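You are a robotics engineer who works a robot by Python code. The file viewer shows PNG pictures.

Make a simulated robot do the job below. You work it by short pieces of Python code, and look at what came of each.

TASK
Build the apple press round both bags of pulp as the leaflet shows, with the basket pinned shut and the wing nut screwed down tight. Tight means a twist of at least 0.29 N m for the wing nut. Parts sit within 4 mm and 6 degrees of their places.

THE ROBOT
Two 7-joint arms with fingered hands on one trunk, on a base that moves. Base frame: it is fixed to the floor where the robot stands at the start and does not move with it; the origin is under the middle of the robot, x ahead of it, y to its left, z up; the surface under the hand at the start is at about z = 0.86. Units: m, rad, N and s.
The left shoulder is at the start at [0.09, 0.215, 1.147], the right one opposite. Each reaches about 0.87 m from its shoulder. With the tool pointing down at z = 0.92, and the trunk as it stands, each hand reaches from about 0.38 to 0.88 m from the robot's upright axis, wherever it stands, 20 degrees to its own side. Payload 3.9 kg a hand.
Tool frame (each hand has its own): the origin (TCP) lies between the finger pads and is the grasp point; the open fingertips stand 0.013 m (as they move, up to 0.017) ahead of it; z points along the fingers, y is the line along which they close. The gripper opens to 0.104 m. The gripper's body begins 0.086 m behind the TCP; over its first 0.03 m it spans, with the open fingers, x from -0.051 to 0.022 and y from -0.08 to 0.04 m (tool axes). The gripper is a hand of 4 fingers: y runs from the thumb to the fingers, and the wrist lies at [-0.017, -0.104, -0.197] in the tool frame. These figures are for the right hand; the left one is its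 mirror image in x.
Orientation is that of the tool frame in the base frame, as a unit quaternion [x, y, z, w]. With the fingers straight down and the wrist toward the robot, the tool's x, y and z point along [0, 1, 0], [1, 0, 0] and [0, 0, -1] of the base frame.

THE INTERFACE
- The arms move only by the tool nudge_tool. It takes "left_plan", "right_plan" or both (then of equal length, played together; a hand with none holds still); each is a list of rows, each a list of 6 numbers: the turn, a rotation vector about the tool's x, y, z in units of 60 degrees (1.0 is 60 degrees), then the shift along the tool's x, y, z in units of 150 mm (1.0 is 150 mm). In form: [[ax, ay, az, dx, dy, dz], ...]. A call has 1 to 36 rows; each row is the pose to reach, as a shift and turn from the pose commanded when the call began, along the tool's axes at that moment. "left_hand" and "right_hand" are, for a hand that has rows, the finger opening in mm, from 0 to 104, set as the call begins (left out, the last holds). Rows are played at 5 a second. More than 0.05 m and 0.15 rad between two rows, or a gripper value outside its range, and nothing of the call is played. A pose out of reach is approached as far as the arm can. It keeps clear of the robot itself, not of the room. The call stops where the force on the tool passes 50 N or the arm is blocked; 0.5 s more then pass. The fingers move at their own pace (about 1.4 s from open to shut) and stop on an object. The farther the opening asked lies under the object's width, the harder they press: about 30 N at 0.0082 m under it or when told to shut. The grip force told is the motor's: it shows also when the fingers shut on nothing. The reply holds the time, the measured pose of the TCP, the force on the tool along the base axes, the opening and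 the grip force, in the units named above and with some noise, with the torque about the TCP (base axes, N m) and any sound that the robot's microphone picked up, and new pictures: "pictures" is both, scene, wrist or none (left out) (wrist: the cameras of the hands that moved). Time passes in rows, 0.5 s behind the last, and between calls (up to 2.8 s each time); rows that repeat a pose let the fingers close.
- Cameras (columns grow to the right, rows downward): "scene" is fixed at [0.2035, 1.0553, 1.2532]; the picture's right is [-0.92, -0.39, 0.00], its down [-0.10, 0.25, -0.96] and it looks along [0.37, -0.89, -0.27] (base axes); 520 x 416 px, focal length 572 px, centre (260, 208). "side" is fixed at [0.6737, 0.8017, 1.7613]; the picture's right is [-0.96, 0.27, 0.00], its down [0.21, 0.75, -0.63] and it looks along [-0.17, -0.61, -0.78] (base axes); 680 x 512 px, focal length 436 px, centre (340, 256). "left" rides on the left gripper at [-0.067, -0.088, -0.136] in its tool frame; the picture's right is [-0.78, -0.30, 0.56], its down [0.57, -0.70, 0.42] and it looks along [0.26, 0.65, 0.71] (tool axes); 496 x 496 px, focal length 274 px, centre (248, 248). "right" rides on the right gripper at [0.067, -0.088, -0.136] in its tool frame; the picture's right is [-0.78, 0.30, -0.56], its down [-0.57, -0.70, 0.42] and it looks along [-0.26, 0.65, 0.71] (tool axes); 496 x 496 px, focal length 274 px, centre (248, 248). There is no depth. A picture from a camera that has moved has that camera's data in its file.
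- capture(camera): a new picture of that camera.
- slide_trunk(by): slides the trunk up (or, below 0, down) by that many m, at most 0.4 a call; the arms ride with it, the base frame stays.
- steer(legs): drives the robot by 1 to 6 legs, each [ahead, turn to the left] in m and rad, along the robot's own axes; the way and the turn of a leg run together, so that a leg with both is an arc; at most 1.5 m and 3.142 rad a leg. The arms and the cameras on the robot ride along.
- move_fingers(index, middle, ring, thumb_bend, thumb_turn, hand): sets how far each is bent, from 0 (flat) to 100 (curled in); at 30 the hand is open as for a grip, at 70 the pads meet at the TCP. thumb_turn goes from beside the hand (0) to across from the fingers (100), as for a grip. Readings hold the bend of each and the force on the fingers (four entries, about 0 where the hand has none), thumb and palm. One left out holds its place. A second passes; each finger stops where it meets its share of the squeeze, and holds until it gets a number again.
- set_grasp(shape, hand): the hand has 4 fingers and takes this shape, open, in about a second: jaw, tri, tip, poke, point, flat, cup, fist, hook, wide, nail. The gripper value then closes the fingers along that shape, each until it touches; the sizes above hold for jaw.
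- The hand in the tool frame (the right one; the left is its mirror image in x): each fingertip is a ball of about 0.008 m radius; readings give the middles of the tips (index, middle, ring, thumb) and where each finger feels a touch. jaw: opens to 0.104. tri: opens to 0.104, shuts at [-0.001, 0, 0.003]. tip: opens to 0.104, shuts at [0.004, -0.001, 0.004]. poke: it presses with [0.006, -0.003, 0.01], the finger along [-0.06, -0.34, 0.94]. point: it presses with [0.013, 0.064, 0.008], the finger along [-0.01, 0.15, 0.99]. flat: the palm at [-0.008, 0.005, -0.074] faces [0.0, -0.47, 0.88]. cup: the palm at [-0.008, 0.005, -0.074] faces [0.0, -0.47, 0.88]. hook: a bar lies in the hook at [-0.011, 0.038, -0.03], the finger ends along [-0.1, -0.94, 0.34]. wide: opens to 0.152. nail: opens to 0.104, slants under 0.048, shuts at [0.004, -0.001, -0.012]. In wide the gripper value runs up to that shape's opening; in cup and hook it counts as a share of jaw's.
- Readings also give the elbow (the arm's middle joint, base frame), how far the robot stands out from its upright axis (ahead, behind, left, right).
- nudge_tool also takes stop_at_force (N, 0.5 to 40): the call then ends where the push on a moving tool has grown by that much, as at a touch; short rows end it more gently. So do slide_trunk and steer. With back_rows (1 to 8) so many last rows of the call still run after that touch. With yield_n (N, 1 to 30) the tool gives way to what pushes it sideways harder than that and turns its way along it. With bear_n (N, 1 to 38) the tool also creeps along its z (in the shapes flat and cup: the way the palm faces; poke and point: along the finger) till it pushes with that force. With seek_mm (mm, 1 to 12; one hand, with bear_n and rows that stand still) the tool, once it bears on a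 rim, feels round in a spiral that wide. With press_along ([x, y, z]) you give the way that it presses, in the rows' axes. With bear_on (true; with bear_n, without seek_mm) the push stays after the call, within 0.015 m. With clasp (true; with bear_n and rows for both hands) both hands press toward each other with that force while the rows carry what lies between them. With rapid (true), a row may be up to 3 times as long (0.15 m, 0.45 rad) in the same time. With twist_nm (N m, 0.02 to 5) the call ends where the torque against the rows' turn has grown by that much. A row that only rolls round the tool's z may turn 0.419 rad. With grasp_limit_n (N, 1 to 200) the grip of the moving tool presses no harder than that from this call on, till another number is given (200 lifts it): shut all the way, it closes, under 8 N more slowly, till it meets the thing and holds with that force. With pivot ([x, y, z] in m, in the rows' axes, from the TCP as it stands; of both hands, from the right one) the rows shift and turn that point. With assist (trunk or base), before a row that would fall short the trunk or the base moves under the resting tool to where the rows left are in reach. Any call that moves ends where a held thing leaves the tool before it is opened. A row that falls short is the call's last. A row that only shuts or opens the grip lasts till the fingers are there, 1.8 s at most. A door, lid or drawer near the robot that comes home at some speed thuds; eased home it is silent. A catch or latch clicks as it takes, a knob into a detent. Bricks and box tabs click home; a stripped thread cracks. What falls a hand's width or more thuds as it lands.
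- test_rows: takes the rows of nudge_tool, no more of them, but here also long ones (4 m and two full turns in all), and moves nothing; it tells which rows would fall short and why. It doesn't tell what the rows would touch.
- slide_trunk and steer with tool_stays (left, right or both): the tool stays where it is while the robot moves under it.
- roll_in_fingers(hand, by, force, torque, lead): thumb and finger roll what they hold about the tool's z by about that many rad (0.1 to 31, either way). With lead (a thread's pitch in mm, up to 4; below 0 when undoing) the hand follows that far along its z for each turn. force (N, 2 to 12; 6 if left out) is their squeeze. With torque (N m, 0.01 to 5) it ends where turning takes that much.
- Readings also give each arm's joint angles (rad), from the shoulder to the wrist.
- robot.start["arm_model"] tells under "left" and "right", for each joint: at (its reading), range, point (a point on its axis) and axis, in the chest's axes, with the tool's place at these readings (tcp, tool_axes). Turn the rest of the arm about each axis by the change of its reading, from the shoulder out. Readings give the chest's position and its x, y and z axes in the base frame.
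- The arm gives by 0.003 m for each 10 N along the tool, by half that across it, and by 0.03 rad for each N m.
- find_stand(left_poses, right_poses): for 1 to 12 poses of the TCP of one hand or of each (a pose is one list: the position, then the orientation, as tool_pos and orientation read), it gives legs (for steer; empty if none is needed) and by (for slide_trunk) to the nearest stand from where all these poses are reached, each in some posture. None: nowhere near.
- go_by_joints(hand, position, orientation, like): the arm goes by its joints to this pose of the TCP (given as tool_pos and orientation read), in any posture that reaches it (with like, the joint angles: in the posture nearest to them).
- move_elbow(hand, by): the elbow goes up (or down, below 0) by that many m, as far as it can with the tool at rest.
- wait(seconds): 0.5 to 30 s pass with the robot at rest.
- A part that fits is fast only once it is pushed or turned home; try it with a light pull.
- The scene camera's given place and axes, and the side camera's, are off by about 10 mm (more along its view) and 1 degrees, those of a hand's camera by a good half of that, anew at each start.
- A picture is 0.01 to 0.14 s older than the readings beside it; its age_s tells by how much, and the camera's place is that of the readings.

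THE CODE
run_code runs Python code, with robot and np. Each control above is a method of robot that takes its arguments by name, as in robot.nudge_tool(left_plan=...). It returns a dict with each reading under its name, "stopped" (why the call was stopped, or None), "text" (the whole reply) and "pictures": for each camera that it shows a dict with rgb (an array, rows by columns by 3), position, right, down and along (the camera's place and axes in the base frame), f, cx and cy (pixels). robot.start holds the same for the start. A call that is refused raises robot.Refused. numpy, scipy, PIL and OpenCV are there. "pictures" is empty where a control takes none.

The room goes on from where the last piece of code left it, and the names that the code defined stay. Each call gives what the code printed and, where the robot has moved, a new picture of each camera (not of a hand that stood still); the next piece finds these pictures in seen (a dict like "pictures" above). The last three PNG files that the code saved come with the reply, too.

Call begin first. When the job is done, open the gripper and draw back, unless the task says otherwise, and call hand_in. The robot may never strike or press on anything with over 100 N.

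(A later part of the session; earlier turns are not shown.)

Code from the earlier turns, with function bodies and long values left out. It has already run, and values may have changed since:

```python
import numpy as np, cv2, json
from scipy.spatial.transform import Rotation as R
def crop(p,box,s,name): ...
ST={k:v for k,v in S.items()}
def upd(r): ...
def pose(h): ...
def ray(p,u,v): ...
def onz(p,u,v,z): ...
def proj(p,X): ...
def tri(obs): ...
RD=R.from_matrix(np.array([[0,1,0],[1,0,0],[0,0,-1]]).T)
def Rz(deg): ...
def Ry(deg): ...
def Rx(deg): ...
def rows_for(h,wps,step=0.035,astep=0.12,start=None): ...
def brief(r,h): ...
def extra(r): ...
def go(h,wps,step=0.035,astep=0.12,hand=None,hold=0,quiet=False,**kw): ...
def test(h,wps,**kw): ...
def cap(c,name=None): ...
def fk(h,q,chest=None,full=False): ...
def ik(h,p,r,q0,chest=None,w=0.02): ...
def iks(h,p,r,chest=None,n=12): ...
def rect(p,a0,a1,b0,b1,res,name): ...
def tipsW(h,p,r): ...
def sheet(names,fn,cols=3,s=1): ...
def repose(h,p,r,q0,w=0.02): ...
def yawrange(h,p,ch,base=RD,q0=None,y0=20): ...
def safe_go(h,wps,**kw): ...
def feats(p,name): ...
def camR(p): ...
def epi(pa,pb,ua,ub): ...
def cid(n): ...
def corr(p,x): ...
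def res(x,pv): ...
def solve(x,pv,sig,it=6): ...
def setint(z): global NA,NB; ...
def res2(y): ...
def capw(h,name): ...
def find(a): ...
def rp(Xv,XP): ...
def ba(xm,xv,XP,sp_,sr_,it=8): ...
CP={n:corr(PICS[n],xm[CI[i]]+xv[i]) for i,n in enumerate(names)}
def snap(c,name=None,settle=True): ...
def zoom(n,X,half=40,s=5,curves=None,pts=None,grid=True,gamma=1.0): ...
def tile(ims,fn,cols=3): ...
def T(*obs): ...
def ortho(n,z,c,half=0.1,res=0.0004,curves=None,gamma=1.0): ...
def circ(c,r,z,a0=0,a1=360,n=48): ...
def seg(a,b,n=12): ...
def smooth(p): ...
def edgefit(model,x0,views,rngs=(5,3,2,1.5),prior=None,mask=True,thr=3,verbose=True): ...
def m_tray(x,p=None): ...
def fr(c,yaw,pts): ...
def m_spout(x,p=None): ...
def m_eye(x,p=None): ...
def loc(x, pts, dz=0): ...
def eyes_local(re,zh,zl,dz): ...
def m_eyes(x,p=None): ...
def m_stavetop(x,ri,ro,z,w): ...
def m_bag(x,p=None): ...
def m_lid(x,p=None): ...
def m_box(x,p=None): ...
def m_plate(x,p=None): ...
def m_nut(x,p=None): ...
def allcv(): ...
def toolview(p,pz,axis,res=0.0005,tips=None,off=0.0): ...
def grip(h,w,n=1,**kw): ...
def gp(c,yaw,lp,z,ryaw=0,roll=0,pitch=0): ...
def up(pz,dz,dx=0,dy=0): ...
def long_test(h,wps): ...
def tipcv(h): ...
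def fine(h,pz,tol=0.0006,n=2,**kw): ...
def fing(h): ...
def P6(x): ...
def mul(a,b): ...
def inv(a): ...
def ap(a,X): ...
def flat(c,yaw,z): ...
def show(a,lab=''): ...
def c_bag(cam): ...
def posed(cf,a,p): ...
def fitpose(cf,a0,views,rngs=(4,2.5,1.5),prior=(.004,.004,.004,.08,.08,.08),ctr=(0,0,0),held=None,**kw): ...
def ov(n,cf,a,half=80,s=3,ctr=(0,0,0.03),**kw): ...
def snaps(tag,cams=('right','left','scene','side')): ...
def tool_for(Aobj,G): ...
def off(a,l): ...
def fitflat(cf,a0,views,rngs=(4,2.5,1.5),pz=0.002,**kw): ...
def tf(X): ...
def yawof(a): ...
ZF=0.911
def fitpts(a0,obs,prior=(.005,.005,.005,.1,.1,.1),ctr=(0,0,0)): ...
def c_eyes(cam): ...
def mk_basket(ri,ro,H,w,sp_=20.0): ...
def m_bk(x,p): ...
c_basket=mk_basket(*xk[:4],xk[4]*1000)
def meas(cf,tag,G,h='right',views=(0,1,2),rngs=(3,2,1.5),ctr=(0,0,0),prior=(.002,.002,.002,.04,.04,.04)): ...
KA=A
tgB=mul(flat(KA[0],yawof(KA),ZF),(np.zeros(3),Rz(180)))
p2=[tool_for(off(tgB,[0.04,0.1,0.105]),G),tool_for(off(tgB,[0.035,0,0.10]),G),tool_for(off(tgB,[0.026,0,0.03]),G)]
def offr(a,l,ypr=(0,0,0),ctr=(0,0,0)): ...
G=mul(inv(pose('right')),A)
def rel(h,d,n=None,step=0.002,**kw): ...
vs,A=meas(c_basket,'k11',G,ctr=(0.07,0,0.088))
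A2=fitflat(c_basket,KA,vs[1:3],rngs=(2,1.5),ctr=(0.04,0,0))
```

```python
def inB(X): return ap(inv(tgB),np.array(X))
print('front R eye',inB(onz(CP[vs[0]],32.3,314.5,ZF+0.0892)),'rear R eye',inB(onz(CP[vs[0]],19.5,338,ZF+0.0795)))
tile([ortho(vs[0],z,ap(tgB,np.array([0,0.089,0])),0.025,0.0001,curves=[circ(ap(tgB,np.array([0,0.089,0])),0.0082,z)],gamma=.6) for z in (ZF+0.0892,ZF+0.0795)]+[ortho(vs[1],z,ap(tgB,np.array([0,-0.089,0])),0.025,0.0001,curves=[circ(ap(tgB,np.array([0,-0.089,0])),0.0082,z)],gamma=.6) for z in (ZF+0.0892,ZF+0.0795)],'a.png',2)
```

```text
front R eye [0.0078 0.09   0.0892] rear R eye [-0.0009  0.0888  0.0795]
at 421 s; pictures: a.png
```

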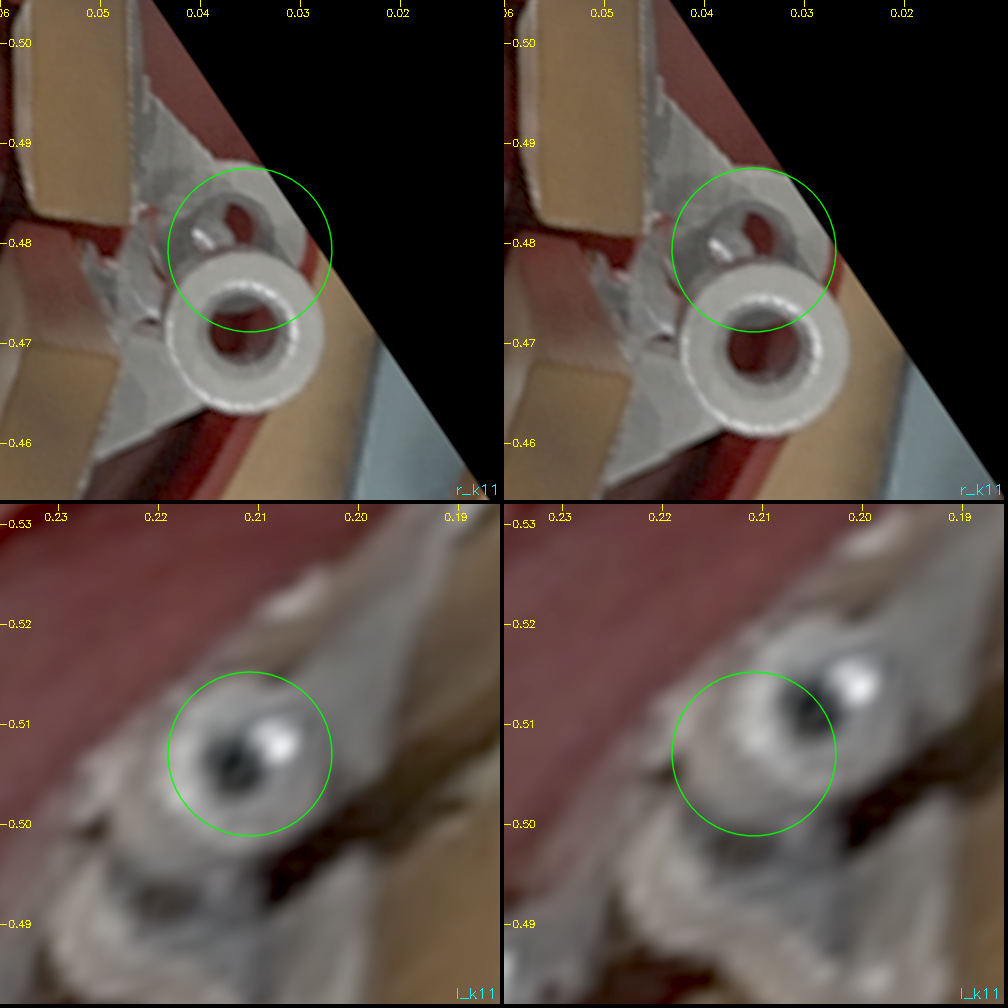

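```python
P,Q=pose('right'); Gc=mul(inv((P,Q)),A)
Anew=mul(A,(np.array([-0.0076,-0.0004,0]),Rz(0.4)))
r=go('right',[tool_for(Anew,Gc)],step=0.001,stop_at_force=4)
r=safe_go('left',[([0.50,0.36,1.14],Rz(-35)*RD*Rx(10))],step=0.02)
vs=snaps('k12'); print(ST['right_mean force'])
def eyeviews(vs,tgB,fn='a.png'):
    tile([ortho(vs[0],z,ap(tgB,np.array([0,0.089,0])),0.02,0.0001,curves=[circ(ap(tgB,np.array([0,0.089,0])),0.0082,z)],gamma=.6) for z in (ZF+0.0892,ZF+0.0795)]+[ortho(vs[1],z,ap(tgB,np.array([0,-0.089,0])),0.02,0.0001,curves=[circ(ap(tgB,np.array([0,-0.089,0])),0.0082,z)],gamma=.6) for z in (ZF+0.0892,ZF+0.0795)]+[zoom(vs[2],ap(tgB,np.array([0.0,-0.089,0.055])),25,8),zoom(vs[3],ap(tgB,np.array([0.0,-0.089,0.055])),20,10)],fn,3)
eyeviews(vs,tgB)
```

```text
right t=425.2 pos [0.4209 0.1334 0.999 ] ypr [173.9   2.7   1.2] F [-1.0, 0.1, 0.3] T [-0.02, 0.03, -0.02] w 0.0065 g 26.1 stopped: None
   > right joints allow a turn about the tool's z of: [1.222, -1.571]
left t=427.7 pos [0.4995 0.3607 1.1408] ypr [-35.3  10.4  -0.3] F [-0.4, 0.8, -0.3] T [0.01, -0.01, 0.01] w 0.0946 g 0.0 stopped: None
   > left joints allow a turn about the tool's z of: [2.967, -2.793]
[0.47, 0.22, 0.5]
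at 432 s; pictures: scene, right, left, side, a.png
```

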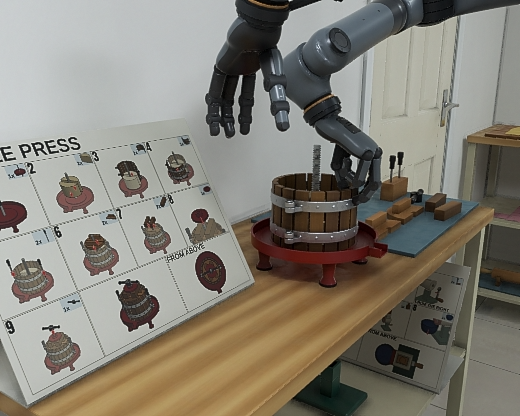

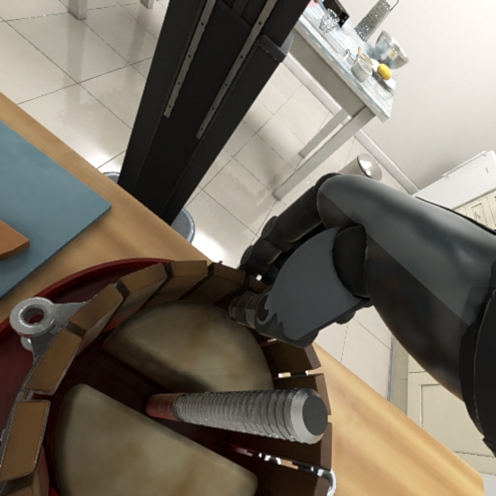

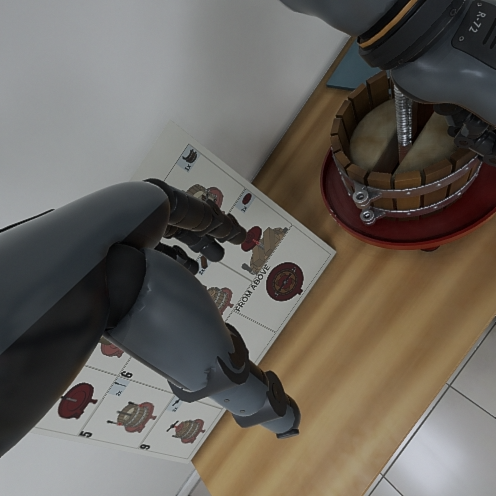

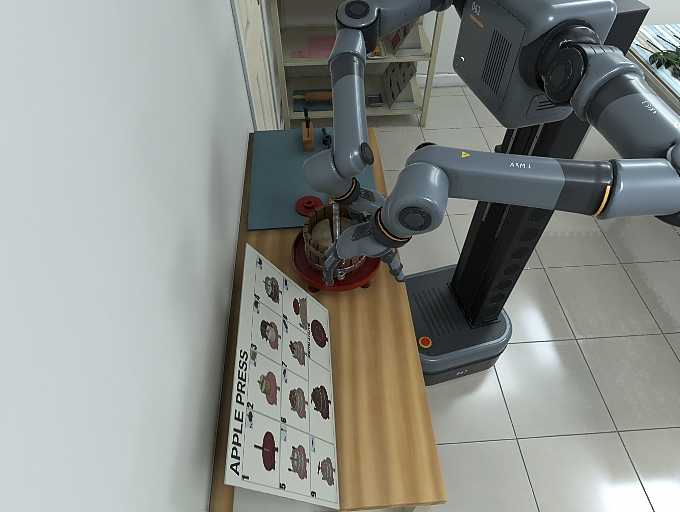

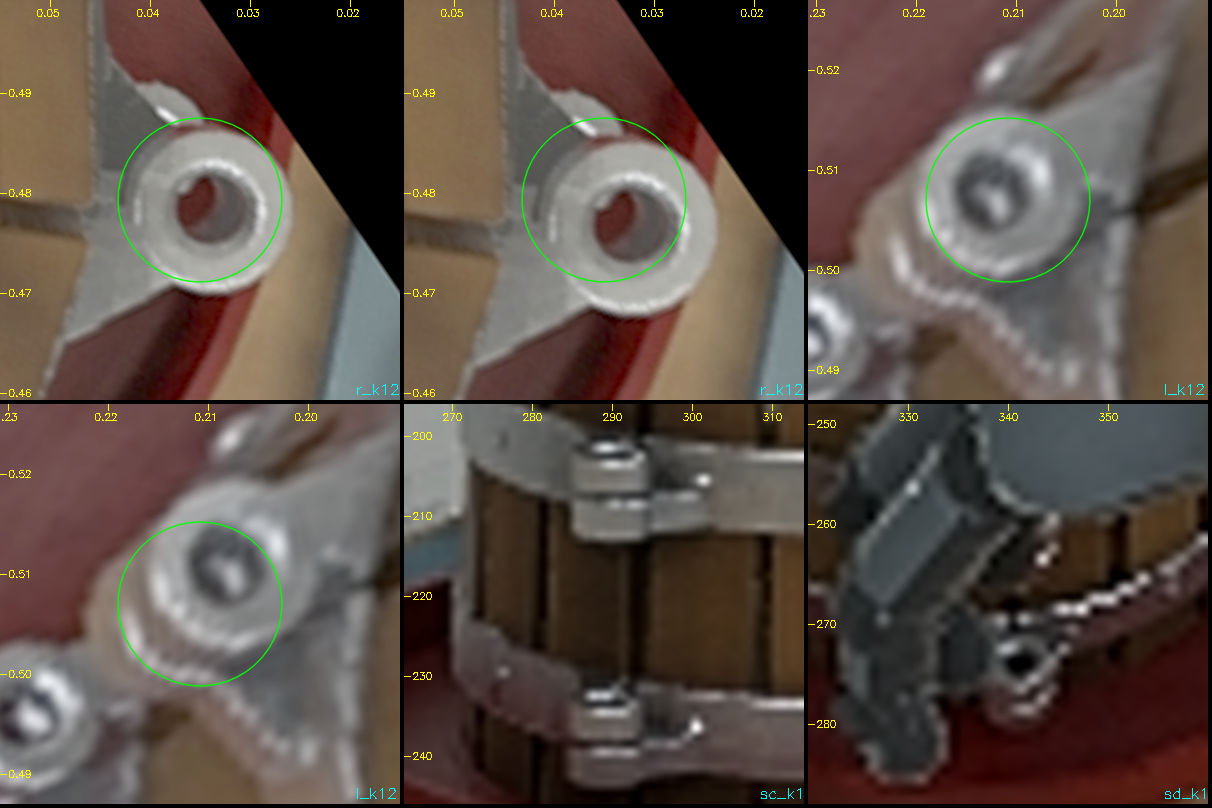

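```python
r=rel('right',[0,0,0.0004],n=1)
r=grip('right',26,n=4); fing('right')
P,Q=pose('right')
r=go('right',[(P+[0,0,0.04],Q),(P+[-0.01,0,0.11],Q)],step=0.01)
r=safe_go('right',[([0.38,-0.05,1.12],Rz(170)*RD),([0.40,-0.10,1.12],Rz(100)*RD)])
r=safe_go('right',[([0.47,-0.12,1.12],Rz(20)*RD)]); print(ST['right_joint angles'])
def cam_at(h,C,Q):
    o=np.array([0.067 if h=='right' else -0.067,-0.088,-0.136]); return (np.array(C)-Q.apply(o),Q)
eR=ap(tgB,np.array([0,0.089,0.0892])); eL=ap(tgB,np.array([0,-0.089,0.0892])); print(eR,eL)
p=CP['r_k12']; print(mul(inv(p['right_t']),(p['position'],R.from_matrix(camR(p))))[0]); p=CP['l_k12']; print(mul(inv(p['left_t']),(p['position'],R.from_matrix(camR(p))))[0])
```

```text
right t=434.0 pos [0.4212 0.1333 0.9991] ypr [173.9   2.7   1.2] F [0.5, -0.3, 0.1] T [0.03, -0.01, 0.0] w 0.0063 g 25.6 stopped: None
   > right joints allow a turn about the tool's z of: [1.222, -1.571]
  w 0.0279 g 0.1 ff [0.0, 0.2, 0.0, 0.0, 0.0, 0.1] tips [[0.0085, 0.0204, 0.0046], [-0.0109, 0.0216, 0.0033], [-0.0298, -0.0074, -0.0538], [-0.0003, -0.022, 0.0018]] F [0.3, -0.6, 0.0] T [-0.03, 0.01, 0.0]
right t=439.4 pos [0.4123 0.1331 1.109 ] ypr [173.8   2.5   1.3] F [-0.6, 0.2, -0.8] T [0.03, -0.01, 0.01] w 0.0279 g 0.0 stopped: None
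   > right joints allow a turn about the tool's z of: [1.571, -1.745]
right t=444.0 pos [ 0.3995 -0.0991  1.1203] ypr [99.9 -0.1  0.2] F [-0.4, -0.3, -0.1] T [-0.01, -0.01, 0.0] w 0.0279 g 0.1 stopped: None
   > right joints allow a turn about the tool's z of: [0.349, -2.967]
right t=447.8 pos [ 0.4707 -0.1214  1.1207] ypr [20.3 -0.2 -0. ] F [-0.1, 0.3, -0.1] T [0.01, 0.0, 0.03] w 0.0279 g 0.0 stopped: None
   > right joints allow a turn about the tool's z of: [1.745, -0.698]
[1.361, 1.459, -1.7, 2.491, 0.628, -0.892, 1.363]
[0.4793 0.035  1.0002] [0.507  0.2109 1.0002]
[ 0.0689 -0.0969 -0.1443]
[-0.0666 -0.0834 -0.136 ]
at 448 s; pictures: scene, right, side
```

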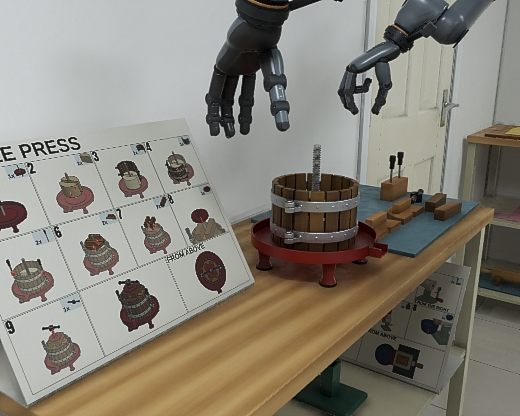

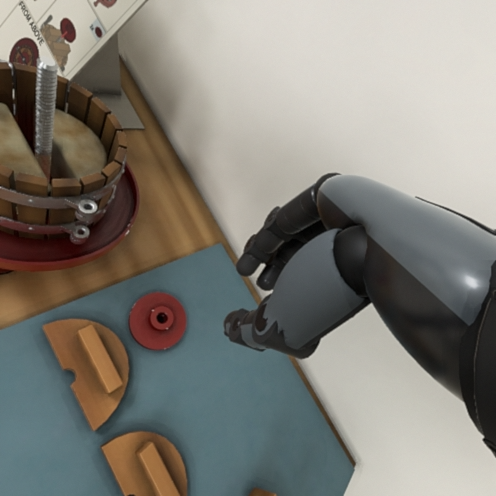

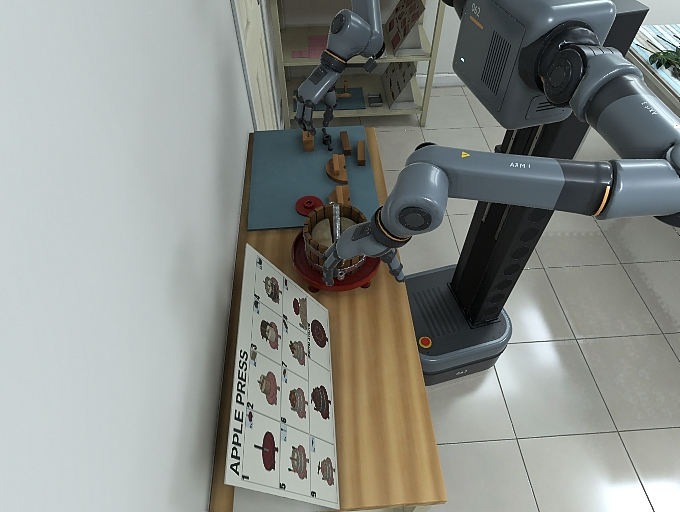

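```python
r=safe_go('left',[([0.44,0.44,1.16],Rz(-45)*RD)],quiet=True)
r=upd(robot.slide_trunk(by=0.10,tool_stays='both')); print(ST['chest position'])
CO={'right':np.array([0.0689,-0.0969,-0.1443]),'left':np.array([-0.0666,-0.0834,-0.136])}
def cam_at(h,C,Q): return (np.array(C)-Q.apply(CO[h]),Q)
t=cam_at('right',eR+[0,0,0.15],Rz(-10)*RD); print(t[0])
r=safe_go('right',[up(t,0.07),t]); fine('right',t); v1=snaps('e1',('right',))
t2=cam_at('right',eL+[0,0,0.21],Rz(-10)*RD); print(t2[0])
r=safe_go('right',[up(t,0.08),t2]); fine('right',t2); v2=snaps('e2',('right',))
ims=[]
for n,e in ((v1[0],eR),(v2[0],eL)):
    print(CP[n]['position']-e)
    ims.append(ortho(n,e[2],e,0.015,0.00005,curves=[circ(e,0.0082,e[2])],gamma=.6))
tile(ims,'a.png',2)
```

```text
[0.0004, 0.0005, 1.4677]
[ 0.5628 -0.0496  1.0059]
right t=458.0 pos [ 0.5607 -0.05    1.0058] ypr [-10.1  -0.1  -0.2] F [0.0, 0.1, -0.5] T [-0.02, -0.01, 0.01] w 0.0279 g 0.1 stopped: None
   > right joints allow a turn about the tool's z of: [1.92, -2.443]
err mm [ 0.2 -0.4  0.4] [-0.2  0.   0. ]
[0.5905 0.1262 1.0659]
right t=463.8 pos [0.5919 0.1271 1.067 ] ypr [-10.    0.1   0.4] F [0.3, -0.8, -0.3] T [0.0, -0.01, 0.02] w 0.0279 g 0.1 stopped: None
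   > right joints allow a turn about the tool's z of: [0.698, -1.222]
err mm [-0.5 -0.8  1. ] [-0.4  0.3  0. ]
[ 0.0005 -0.0004  0.1485]
[-0.     -0.      0.2109]
at 468 s; pictures: scene, right, left, side, a.png
```

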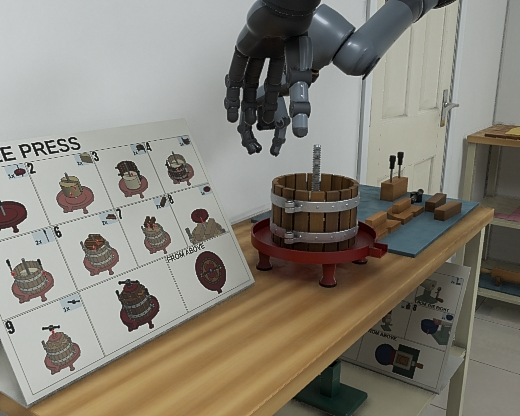

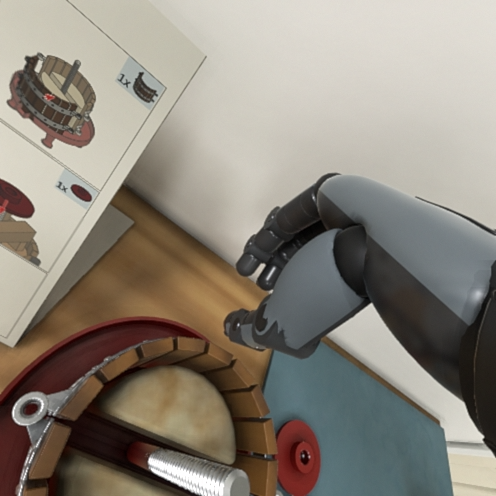

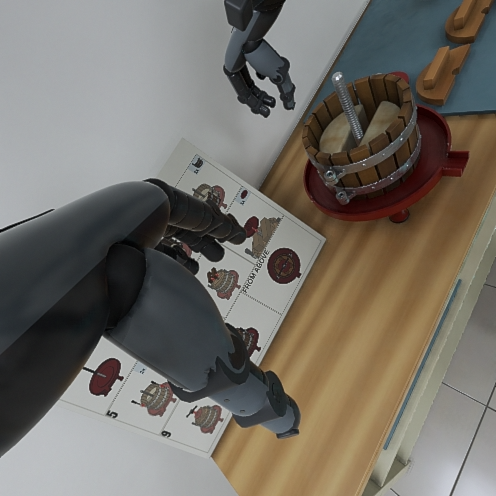

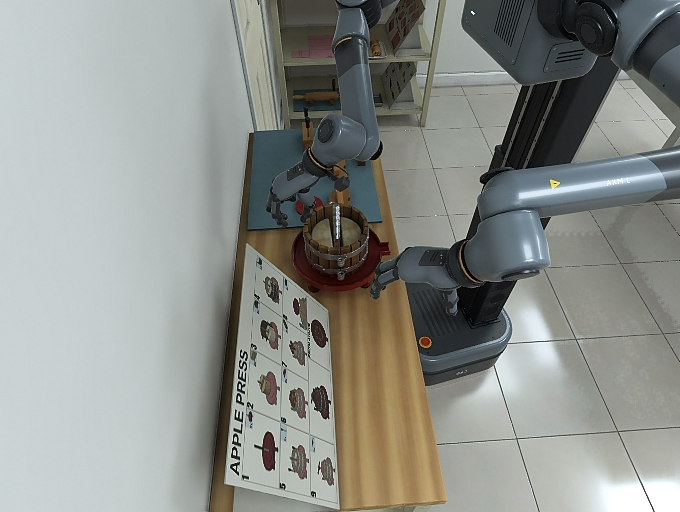

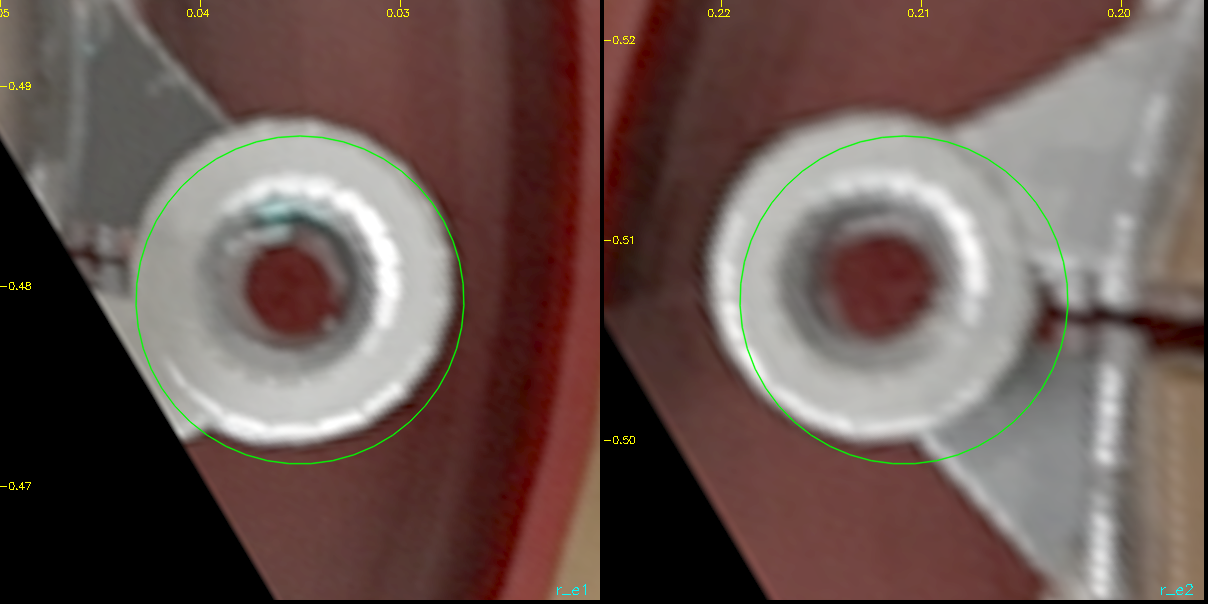

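```python
eR=np.array([0.4802,0.0355,1.0002]); eL=np.array([0.5080,0.2120,1.0002])
r=safe_go('right',[([0.57,-0.05,1.09],Rz(-10)*RD),([0.50,-0.30,1.06],Rz(-10)*RD),([0.50,-0.45,1.04],Rz(-10)*RD)]); p1=snaps('p1',('right',))
r=safe_go('right',[([0.42,-0.46,1.02],Rz(-10)*RD*Rx(-15))]); p2=snaps('p2',('right',))
r=safe_go('right',[([0.44,-0.48,1.04],Rz(10)*RD),([0.47,-0.46,1.03],Rz(50)*RD*Rx(-10))]); p3=snaps('p3',('right','scene'))
tile([zoom(n,[0.446,-0.40,0.945],(90,90),4,gamma=.6) for n in p1+p2+p3[:1]]+[zoom(p3[1],[0.446,-0.40,0.945],(36,36),10,gamma=.6)],'a.png',2)
```

```text
right t=474.6 pos [ 0.5008 -0.4504  1.0387] ypr [-9.8 -0.   0.4] F [0.1, -0.1, -0.5] T [-0.03, 0.01, 0.0] w 0.028 g 0.1 stopped: None
   > right joints allow a turn about the tool's z of: [2.269, -6.283]
right t=478.2 pos [ 0.4214 -0.46    1.0194] ypr [-10.2 -15.2   0.1] F [0.1, -0.4, -0.3] T [0.01, -0.05, 0.01] w 0.028 g 0.0 stopped: None
   > right joints allow a turn about the tool's z of: [2.618, -0.175]
right t=484.2 pos [ 0.4685 -0.4583  1.0303] ypr [50.3 -9.8 -0.2] F [0.2, 0.1, 0.0] T [0.01, 0.0, -0.01] w 0.028 g 0.0 stopped: None
   > right joints allow a turn about the tool's z of: [0.873, -6.283]
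at 487 s; pictures: scene, right, side, a.png
```

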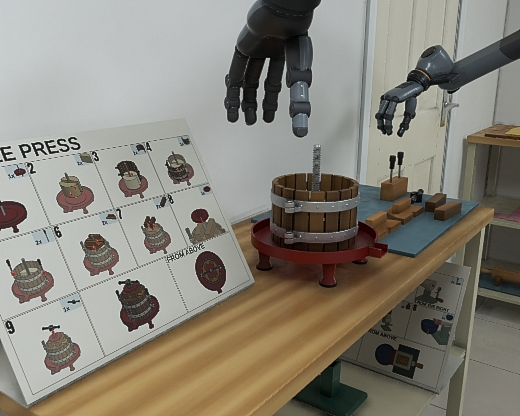

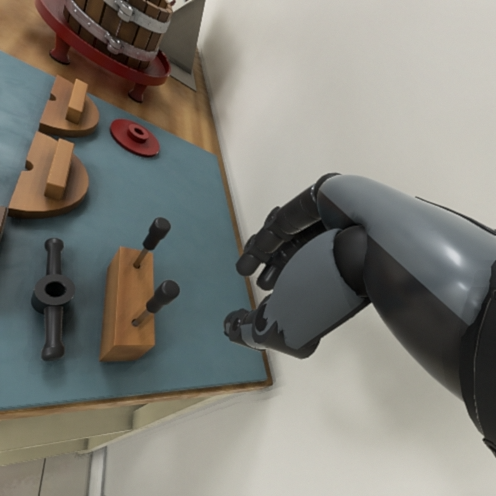

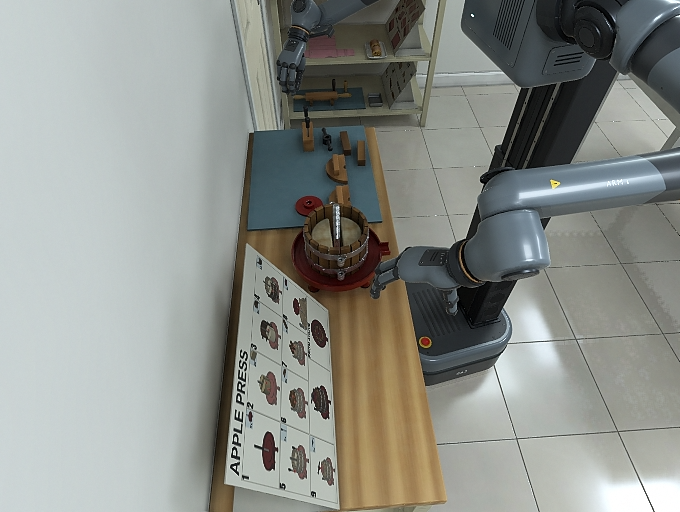

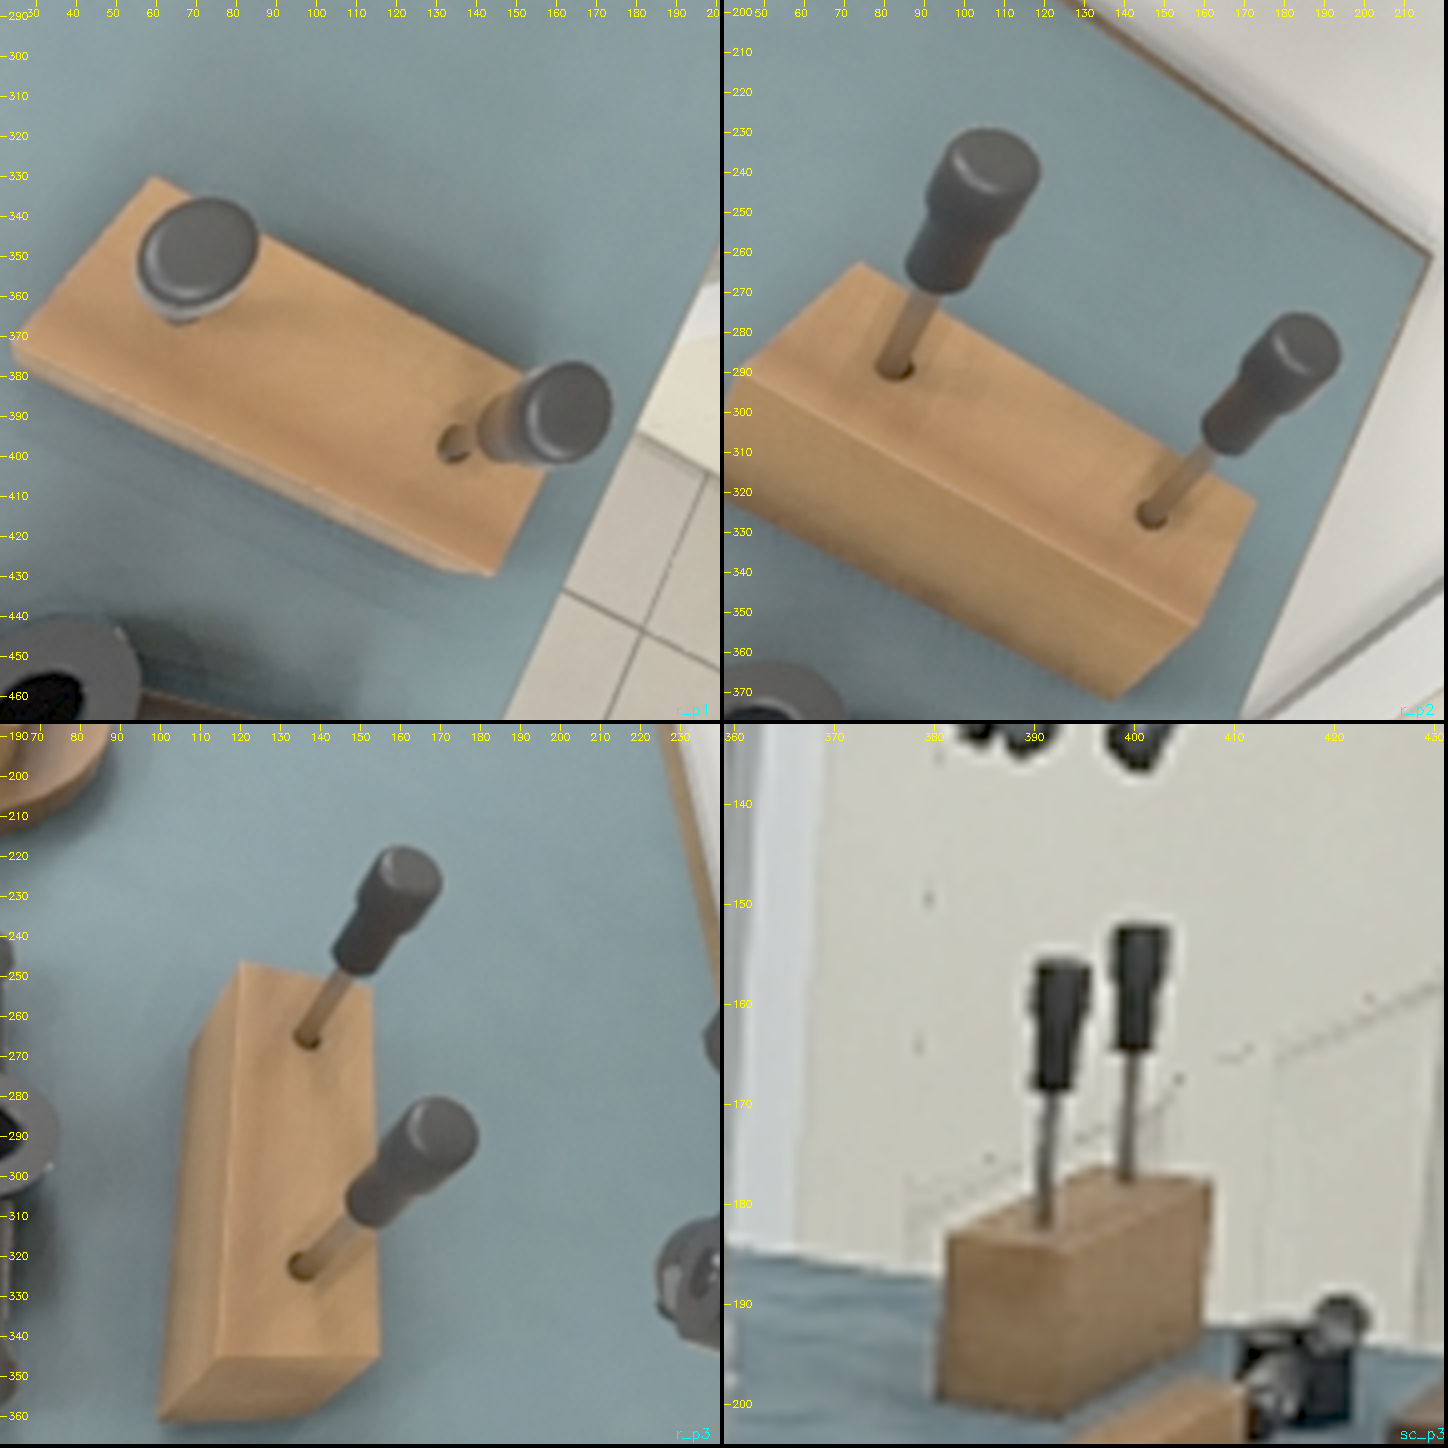

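```python
h1=T(('r_p1',71,348),('r_p2',107.3,236.8),('r_p3',162,226))
h2=T(('r_p1',163.5,389),('r_p2',185.2,284),('r_p3',170.7,290))
o1=T(('r_p2',82.8,289),('r_p3',136.7,266)); o2=T(('r_p2',147,325.8),('r_p3',135.8,322.7),('r_p1',134.8,397))
def cyl_sil(cam,r,z0,z1,n=8):
    d=np.hypot(cam[0],cam[1]); a=np.arctan2(cam[1],cam[0]); b=np.arccos(min(r/d,0.999)) if d>r else None
    if b is None: return [None,None]
    return [seg([r*np.cos(a+s*b),r*np.sin(a+s*b),z0],[r*np.cos(a+s*b),r*np.sin(a+s*b),z1],n) for s in(-1,1)]
def mk_pin(r1=0.007,r2=0.0055,rs=0.0025,Lh=0.034,Ls=0.06,head=True):
    # origin: top of head, z up
    def cf(cam):
        a=np.degrees(np.arctan2(cam[1],cam[0])); far=np.hypot(cam[0],cam[1])>0.03
        out=cyl_sil(cam,rs,-Lh-0.004,-Ls,12) if far else [None,None]
        out+=cyl_sil(cam,r2,-0.02,-Lh+0.002,6) if far else [None,None]
        out+=[circ([0,0],r2,-Lh,a-60,a+60,8) if far else None]
        if head: out+=cyl_sil(cam,r1,-0.003,-0.013,5)+[circ([0,0],r1-0.0003,-0.0008,a+100,a+260,10)]
        return out
    return cf
def axis_pose(top,other):
    z=top-other; z/=np.linalg.norm(z); ax=np.cross([0,0,1],z); return (top,R.from_rotvec(ax/np.linalg.norm(ax)*np.arccos(z[2])))
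PN=[axis_pose(h1,o1),axis_pose(h2,o2)]
def m_pins(x,p): 
    cf=mk_pin(*x[:4]); return posed(cf,PN[0],p)+posed(cf,PN[1],p)
xp=edgefit(m_pins,[0.007,0.0055,0.0025,0.034],['r_p2','r_p3','r5','r3','r0','r4'],rngs=(3,2,1.5))
c_pin=mk_pin(*xp)
for i in range(2):
    PN[i]=fitpose(c_pin,PN[i],['r_p1','r_p2','r_p3'],rngs=(2,1.5),prior=(.002,.002,.002,.05,.05,1e-4)); show(PN[i])
tile([zoom(n,[0.446,-0.40,0.945],(70,70),5,gamma=.6,curves=[c for a in PN for c in posed(c_pin,a,CP[n]) if c is not None]) for n in ['r_p2','r_p3']],'a.png',2)
```

```text
[ 0.4503 -0.3674  0.9793] [(0.2, 1.3), (-1.4, 0.6), (1.6, -0.2)]
[ 0.4416 -0.4297  0.9798] [(0.0, 1.4), (-0.9, -0.8), (0.7, 0.6)]
[ 0.4492 -0.371   0.9157] [(0.0, -0.1), (-0.0, 0.0)]
[ 0.4394 -0.4288  0.9138] [(-1.3, -0.7), (0.7, 0.5), (0.4, 1.3)]
fit [0.008  0.006  0.003  0.0299] n 637 med 0.56
fit [-0.0005 -0.0001  0.0018  0.0029  0.0159 -0.    ] n 188 med 0.46
 [ 0.4498 -0.3675  0.981 ] ypr [-0.1  1.9 -3.1]
fit [ 0.0001  0.0006  0.0007 -0.0168  0.016  -0.    ] n 173 med 0.41
 [ 0.4418 -0.4292  0.9805] ypr [ 0.   2.9 -0.2]
at 487 s; pictures: a.png
```

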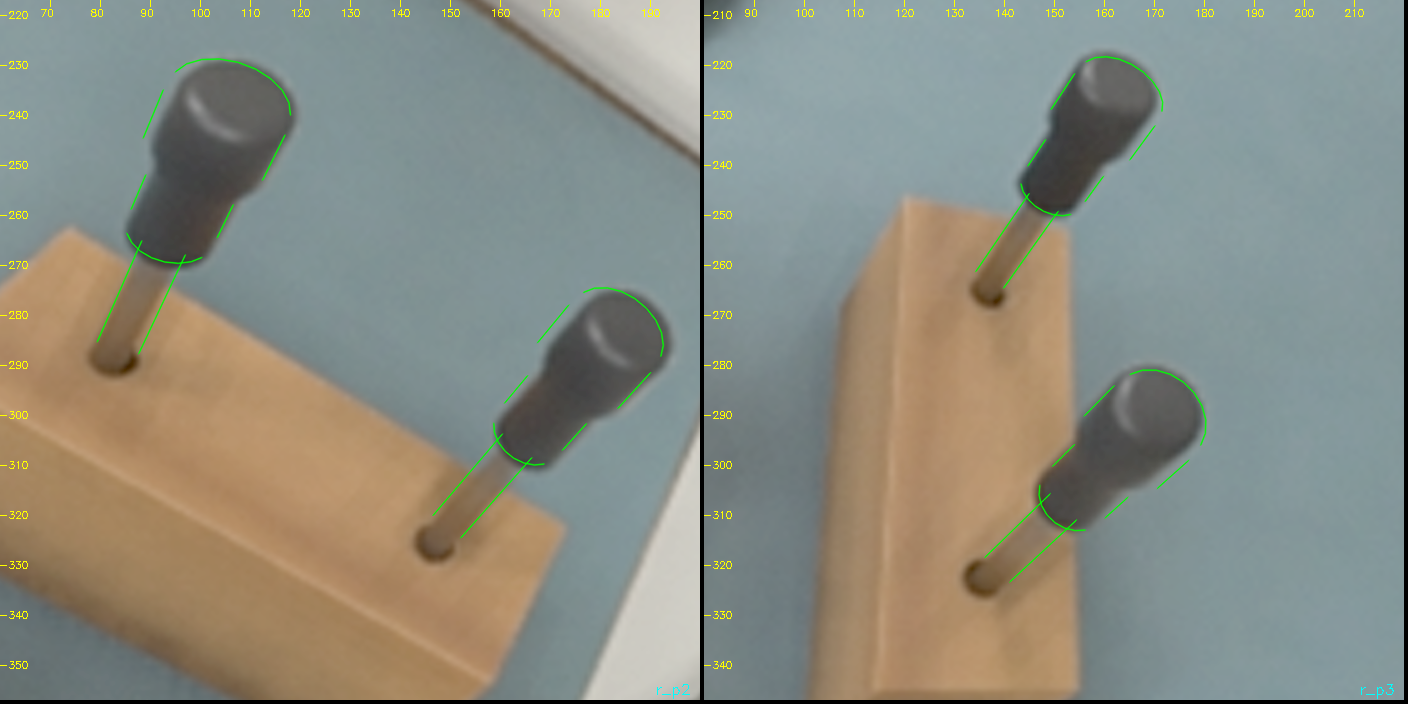

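```python
c_pin=mk_pin(0.0073,0.0056,0.0025,0.03,0.06)
def pin_pick_pose(top,yaw=0): return (np.array([top[0],top[1],0.976]),Rz(yaw)*RD)
pk=pin_pick_pose(PN[0][0],0)
r=safe_go('right',[([0.46,-0.40,1.04],Rz(10)*RD),up(pk,0.04),up(pk,0.025)],hand=34)
vs=snaps('p4',('right',))
a=fitpose(c_pin,PN[0],vs,rngs=(4,2,1.5),prior=(.003,.003,.0005,.01,.01,1e-4)); show(a)
tile([zoom(vs[0],a[0],(70,70),5,gamma=.6,curves=[c for c in posed(c_pin,a,CP[vs[0]]) if c is not None])],'a.png',1)
```

```text
right t=492.9 pos [ 0.4507 -0.369   0.9997] ypr [0.  0.2 0.3] F [-1.1, -0.1, 0.5] T [0.01, 0.01, -0.05] w 0.0356 g 0.0 stopped: None
   > right joints allow a turn about the tool's z of: [2.269, -5.934]
fit [ 0.0025 -0.0013  0.0002  0.0859  0.0469  0.    ] n 58 med 0.11
 [ 0.4523 -0.3687  0.9812] ypr [-0.1  4.6  1.9]
at 495 s; pictures: scene, right, side, a.png
```

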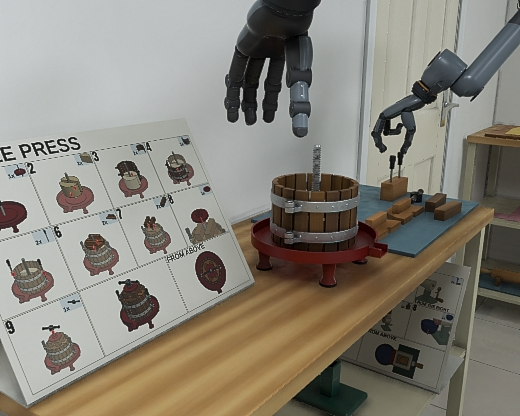

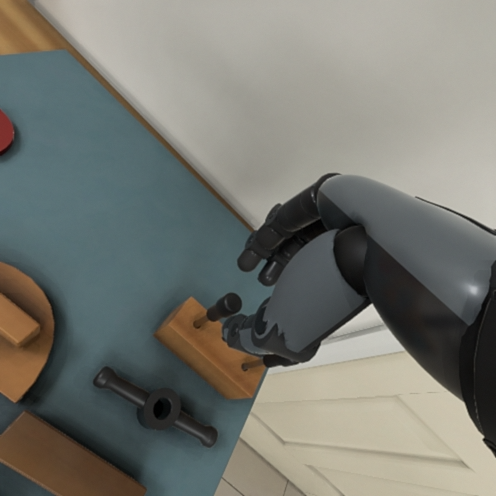

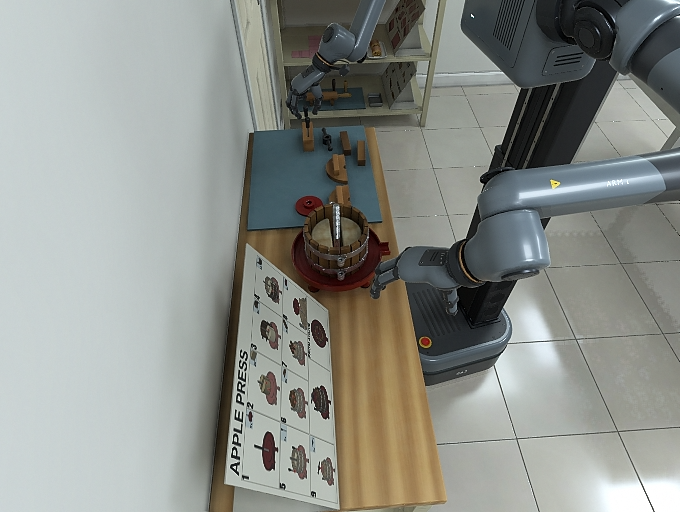

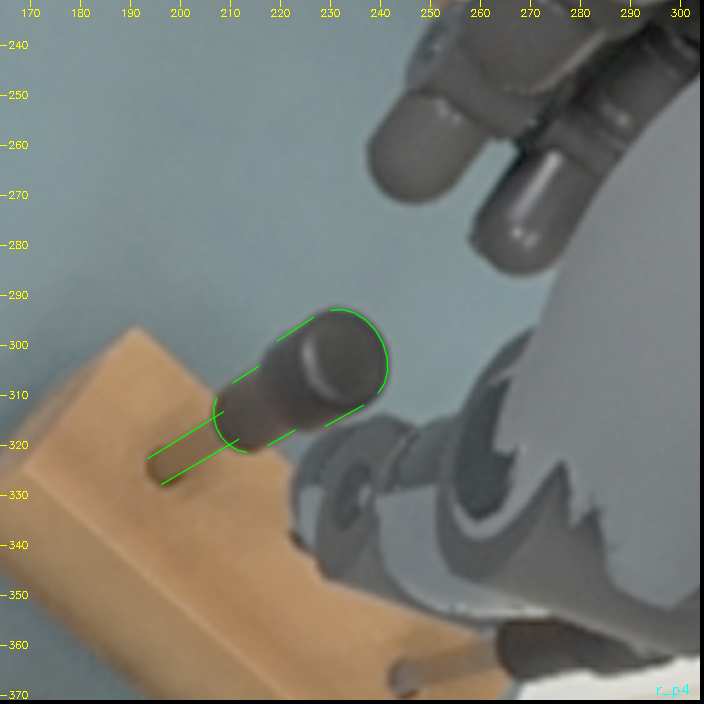

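```python
pk=pin_pick_pose([0.4515,-0.3677],0)
r=go('right',[pk],step=0.005,stop_at_force=3); print(pose('right')[0]-pk[0])
r=grip('right',0,n=8,grasp_limit_n=9); fing('right'); print(r.get('right_touch'))
P,Q=pose('right')
r=go('right',[(P+[0,0,0.02],Q),(P+[0,0,0.075],Q)],step=0.005,stop_at_force=5); fing('right')
vs=snaps('p5',('right','scene'))
tile([zoom(vs[0],pose('right')[0]-[0,0,0.04],(70,70),5,gamma=.6),zoom(vs[1],pose('right')[0]-[0,0,0.06],(50,50),7,gamma=.6)],'a.png',2)
```

```text
right t=498.4 pos [ 0.4506 -0.3677  0.9752] ypr [ 0.1 -0.2 -0.2] F [-0.3, -0.3, 0.3] T [0.01, 0.01, -0.01] w 0.0356 g 0.1 stopped: None
   > right joints allow a turn about the tool's z of: [2.443, -5.934]
[-0.0009  0.     -0.0008]
  w 0.0065 g 9.2 ff [6.2, 1.9, 0.1, 0.0, 7.4, 0.0] tips [[0.0085, 0.0111, 0.004], [-0.0114, 0.0083, 0.0026], [-0.0299, -0.0053, -0.0637], [0.0, -0.0137, 0.0032]] F [-0.2, -0.5, 0.2] T [0.01, 0.0, 0.04]
[[0.004, 0.0057, 0.0042], [-0.0059, 0.004, 0.0041], None, [0.0001, -0.0074, 0.0026]]
right t=506.3 pos [ 0.4515 -0.3691  1.0526] ypr [ 0.  -0.2 -0.2] F [0.1, -0.5, -0.7] T [0.05, -0.06, 0.0] w 0.006 g 9.4 stopped: None
   > right joints allow a turn about the tool's z of: [2.094, -6.283]
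  w 0.006 g 9.4 ff [6.1, 2.2, 0.0, 0.1, 7.8, 0.0] tips [[0.0085, 0.0111, 0.004], [-0.0114, 0.0083, 0.0026], [-0.0298, -0.0049, -0.0653], [0.0, -0.0137, 0.0032]] F [0.1, -0.5, -0.7] T [0.05, -0.06, 0.0]
at 509 s; pictures: scene, right, side, a.png
```

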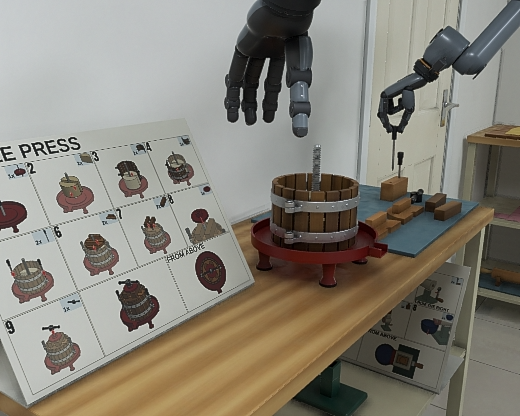

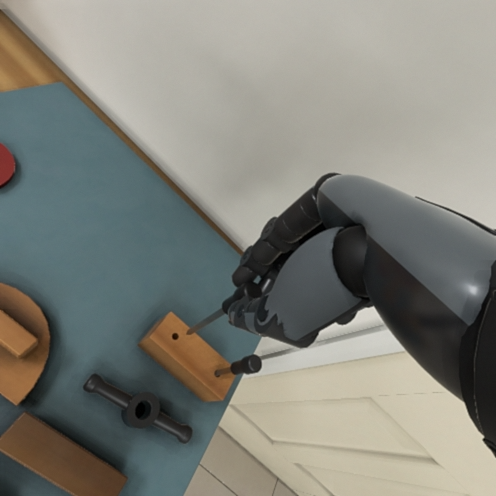

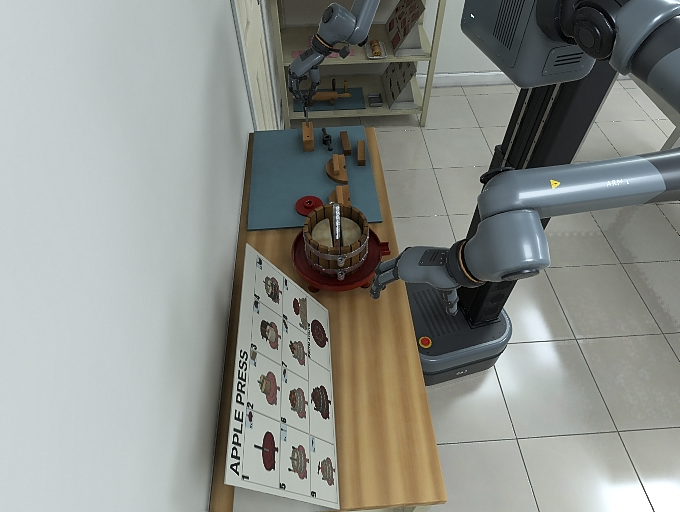

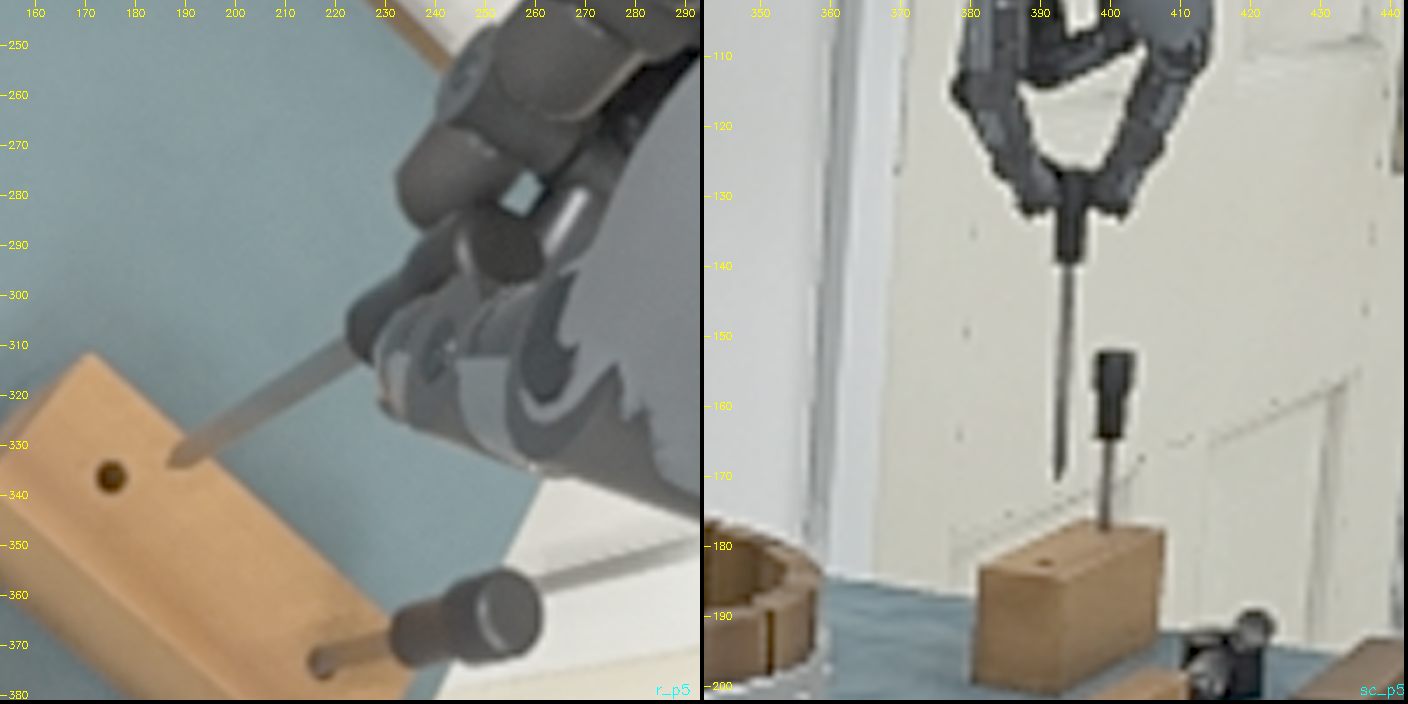

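```python
r=safe_go('left',[([0.36,0.42,1.12],Rz(-25)*RD),([0.31,0.37,1.05],Rz(-12)*RD)])
tl=(eL+[0,0,0.125],Rz(25)*RD)
r=safe_go('right',[([0.45,-0.3,1.10],Rz(10)*RD),([0.42,-0.05,1.16],Rz(25)*RD),([0.43,0.17,1.16],Rz(25)*RD),up(tl,0.025),tl],step=0.03); fing('right')
vs=snaps('p6')
tile([zoom(vs[0],eL+[0,0,0.04],(60,60),5,gamma=.6,pts=[eL]),zoom(vs[1],eL+[0,0,0.06],(60,60),5,gamma=.6,pts=[eL]),zoom(vs[2],eL+[0,0,0.06],(50,50),6,gamma=.6,pts=[eL])],'a.png',3)
```

```text
left t=513.5 pos [0.3102 0.3686 1.0495] ypr [-12.    0.    0.2] F [0.3, 0.2, -0.4] T [-0.06, -0.01, 0.03] w 0.0946 g 0.1 stopped: None
   > left joints allow a turn about the tool's z of: [3.84, -1.222]
right t=519.7 pos [0.5086 0.2121 1.1264] ypr [24.9  0.1  0.4] F [-0.3, 0.6, -0.1] T [0.02, 0.0, 0.0] w 0.0052 g 8.7 stopped: None
   > right joints allow a turn about the tool's z of: [0.873, -1.745]
  w 0.0052 g 8.7 ff [6.1, 2.1, 0.1, 0.0, 6.7, 0.0] tips [[0.0079, 0.0103, 0.004], [-0.0117, 0.0079, 0.0039], [-0.0298, -0.0049, -0.0653], [-0.0003, -0.014, 0.0032]] F [-0.3, 0.6, -0.1] T [0.02, 0.0, 0.0]
at 524 s; pictures: scene, right, left, side, a.png
```

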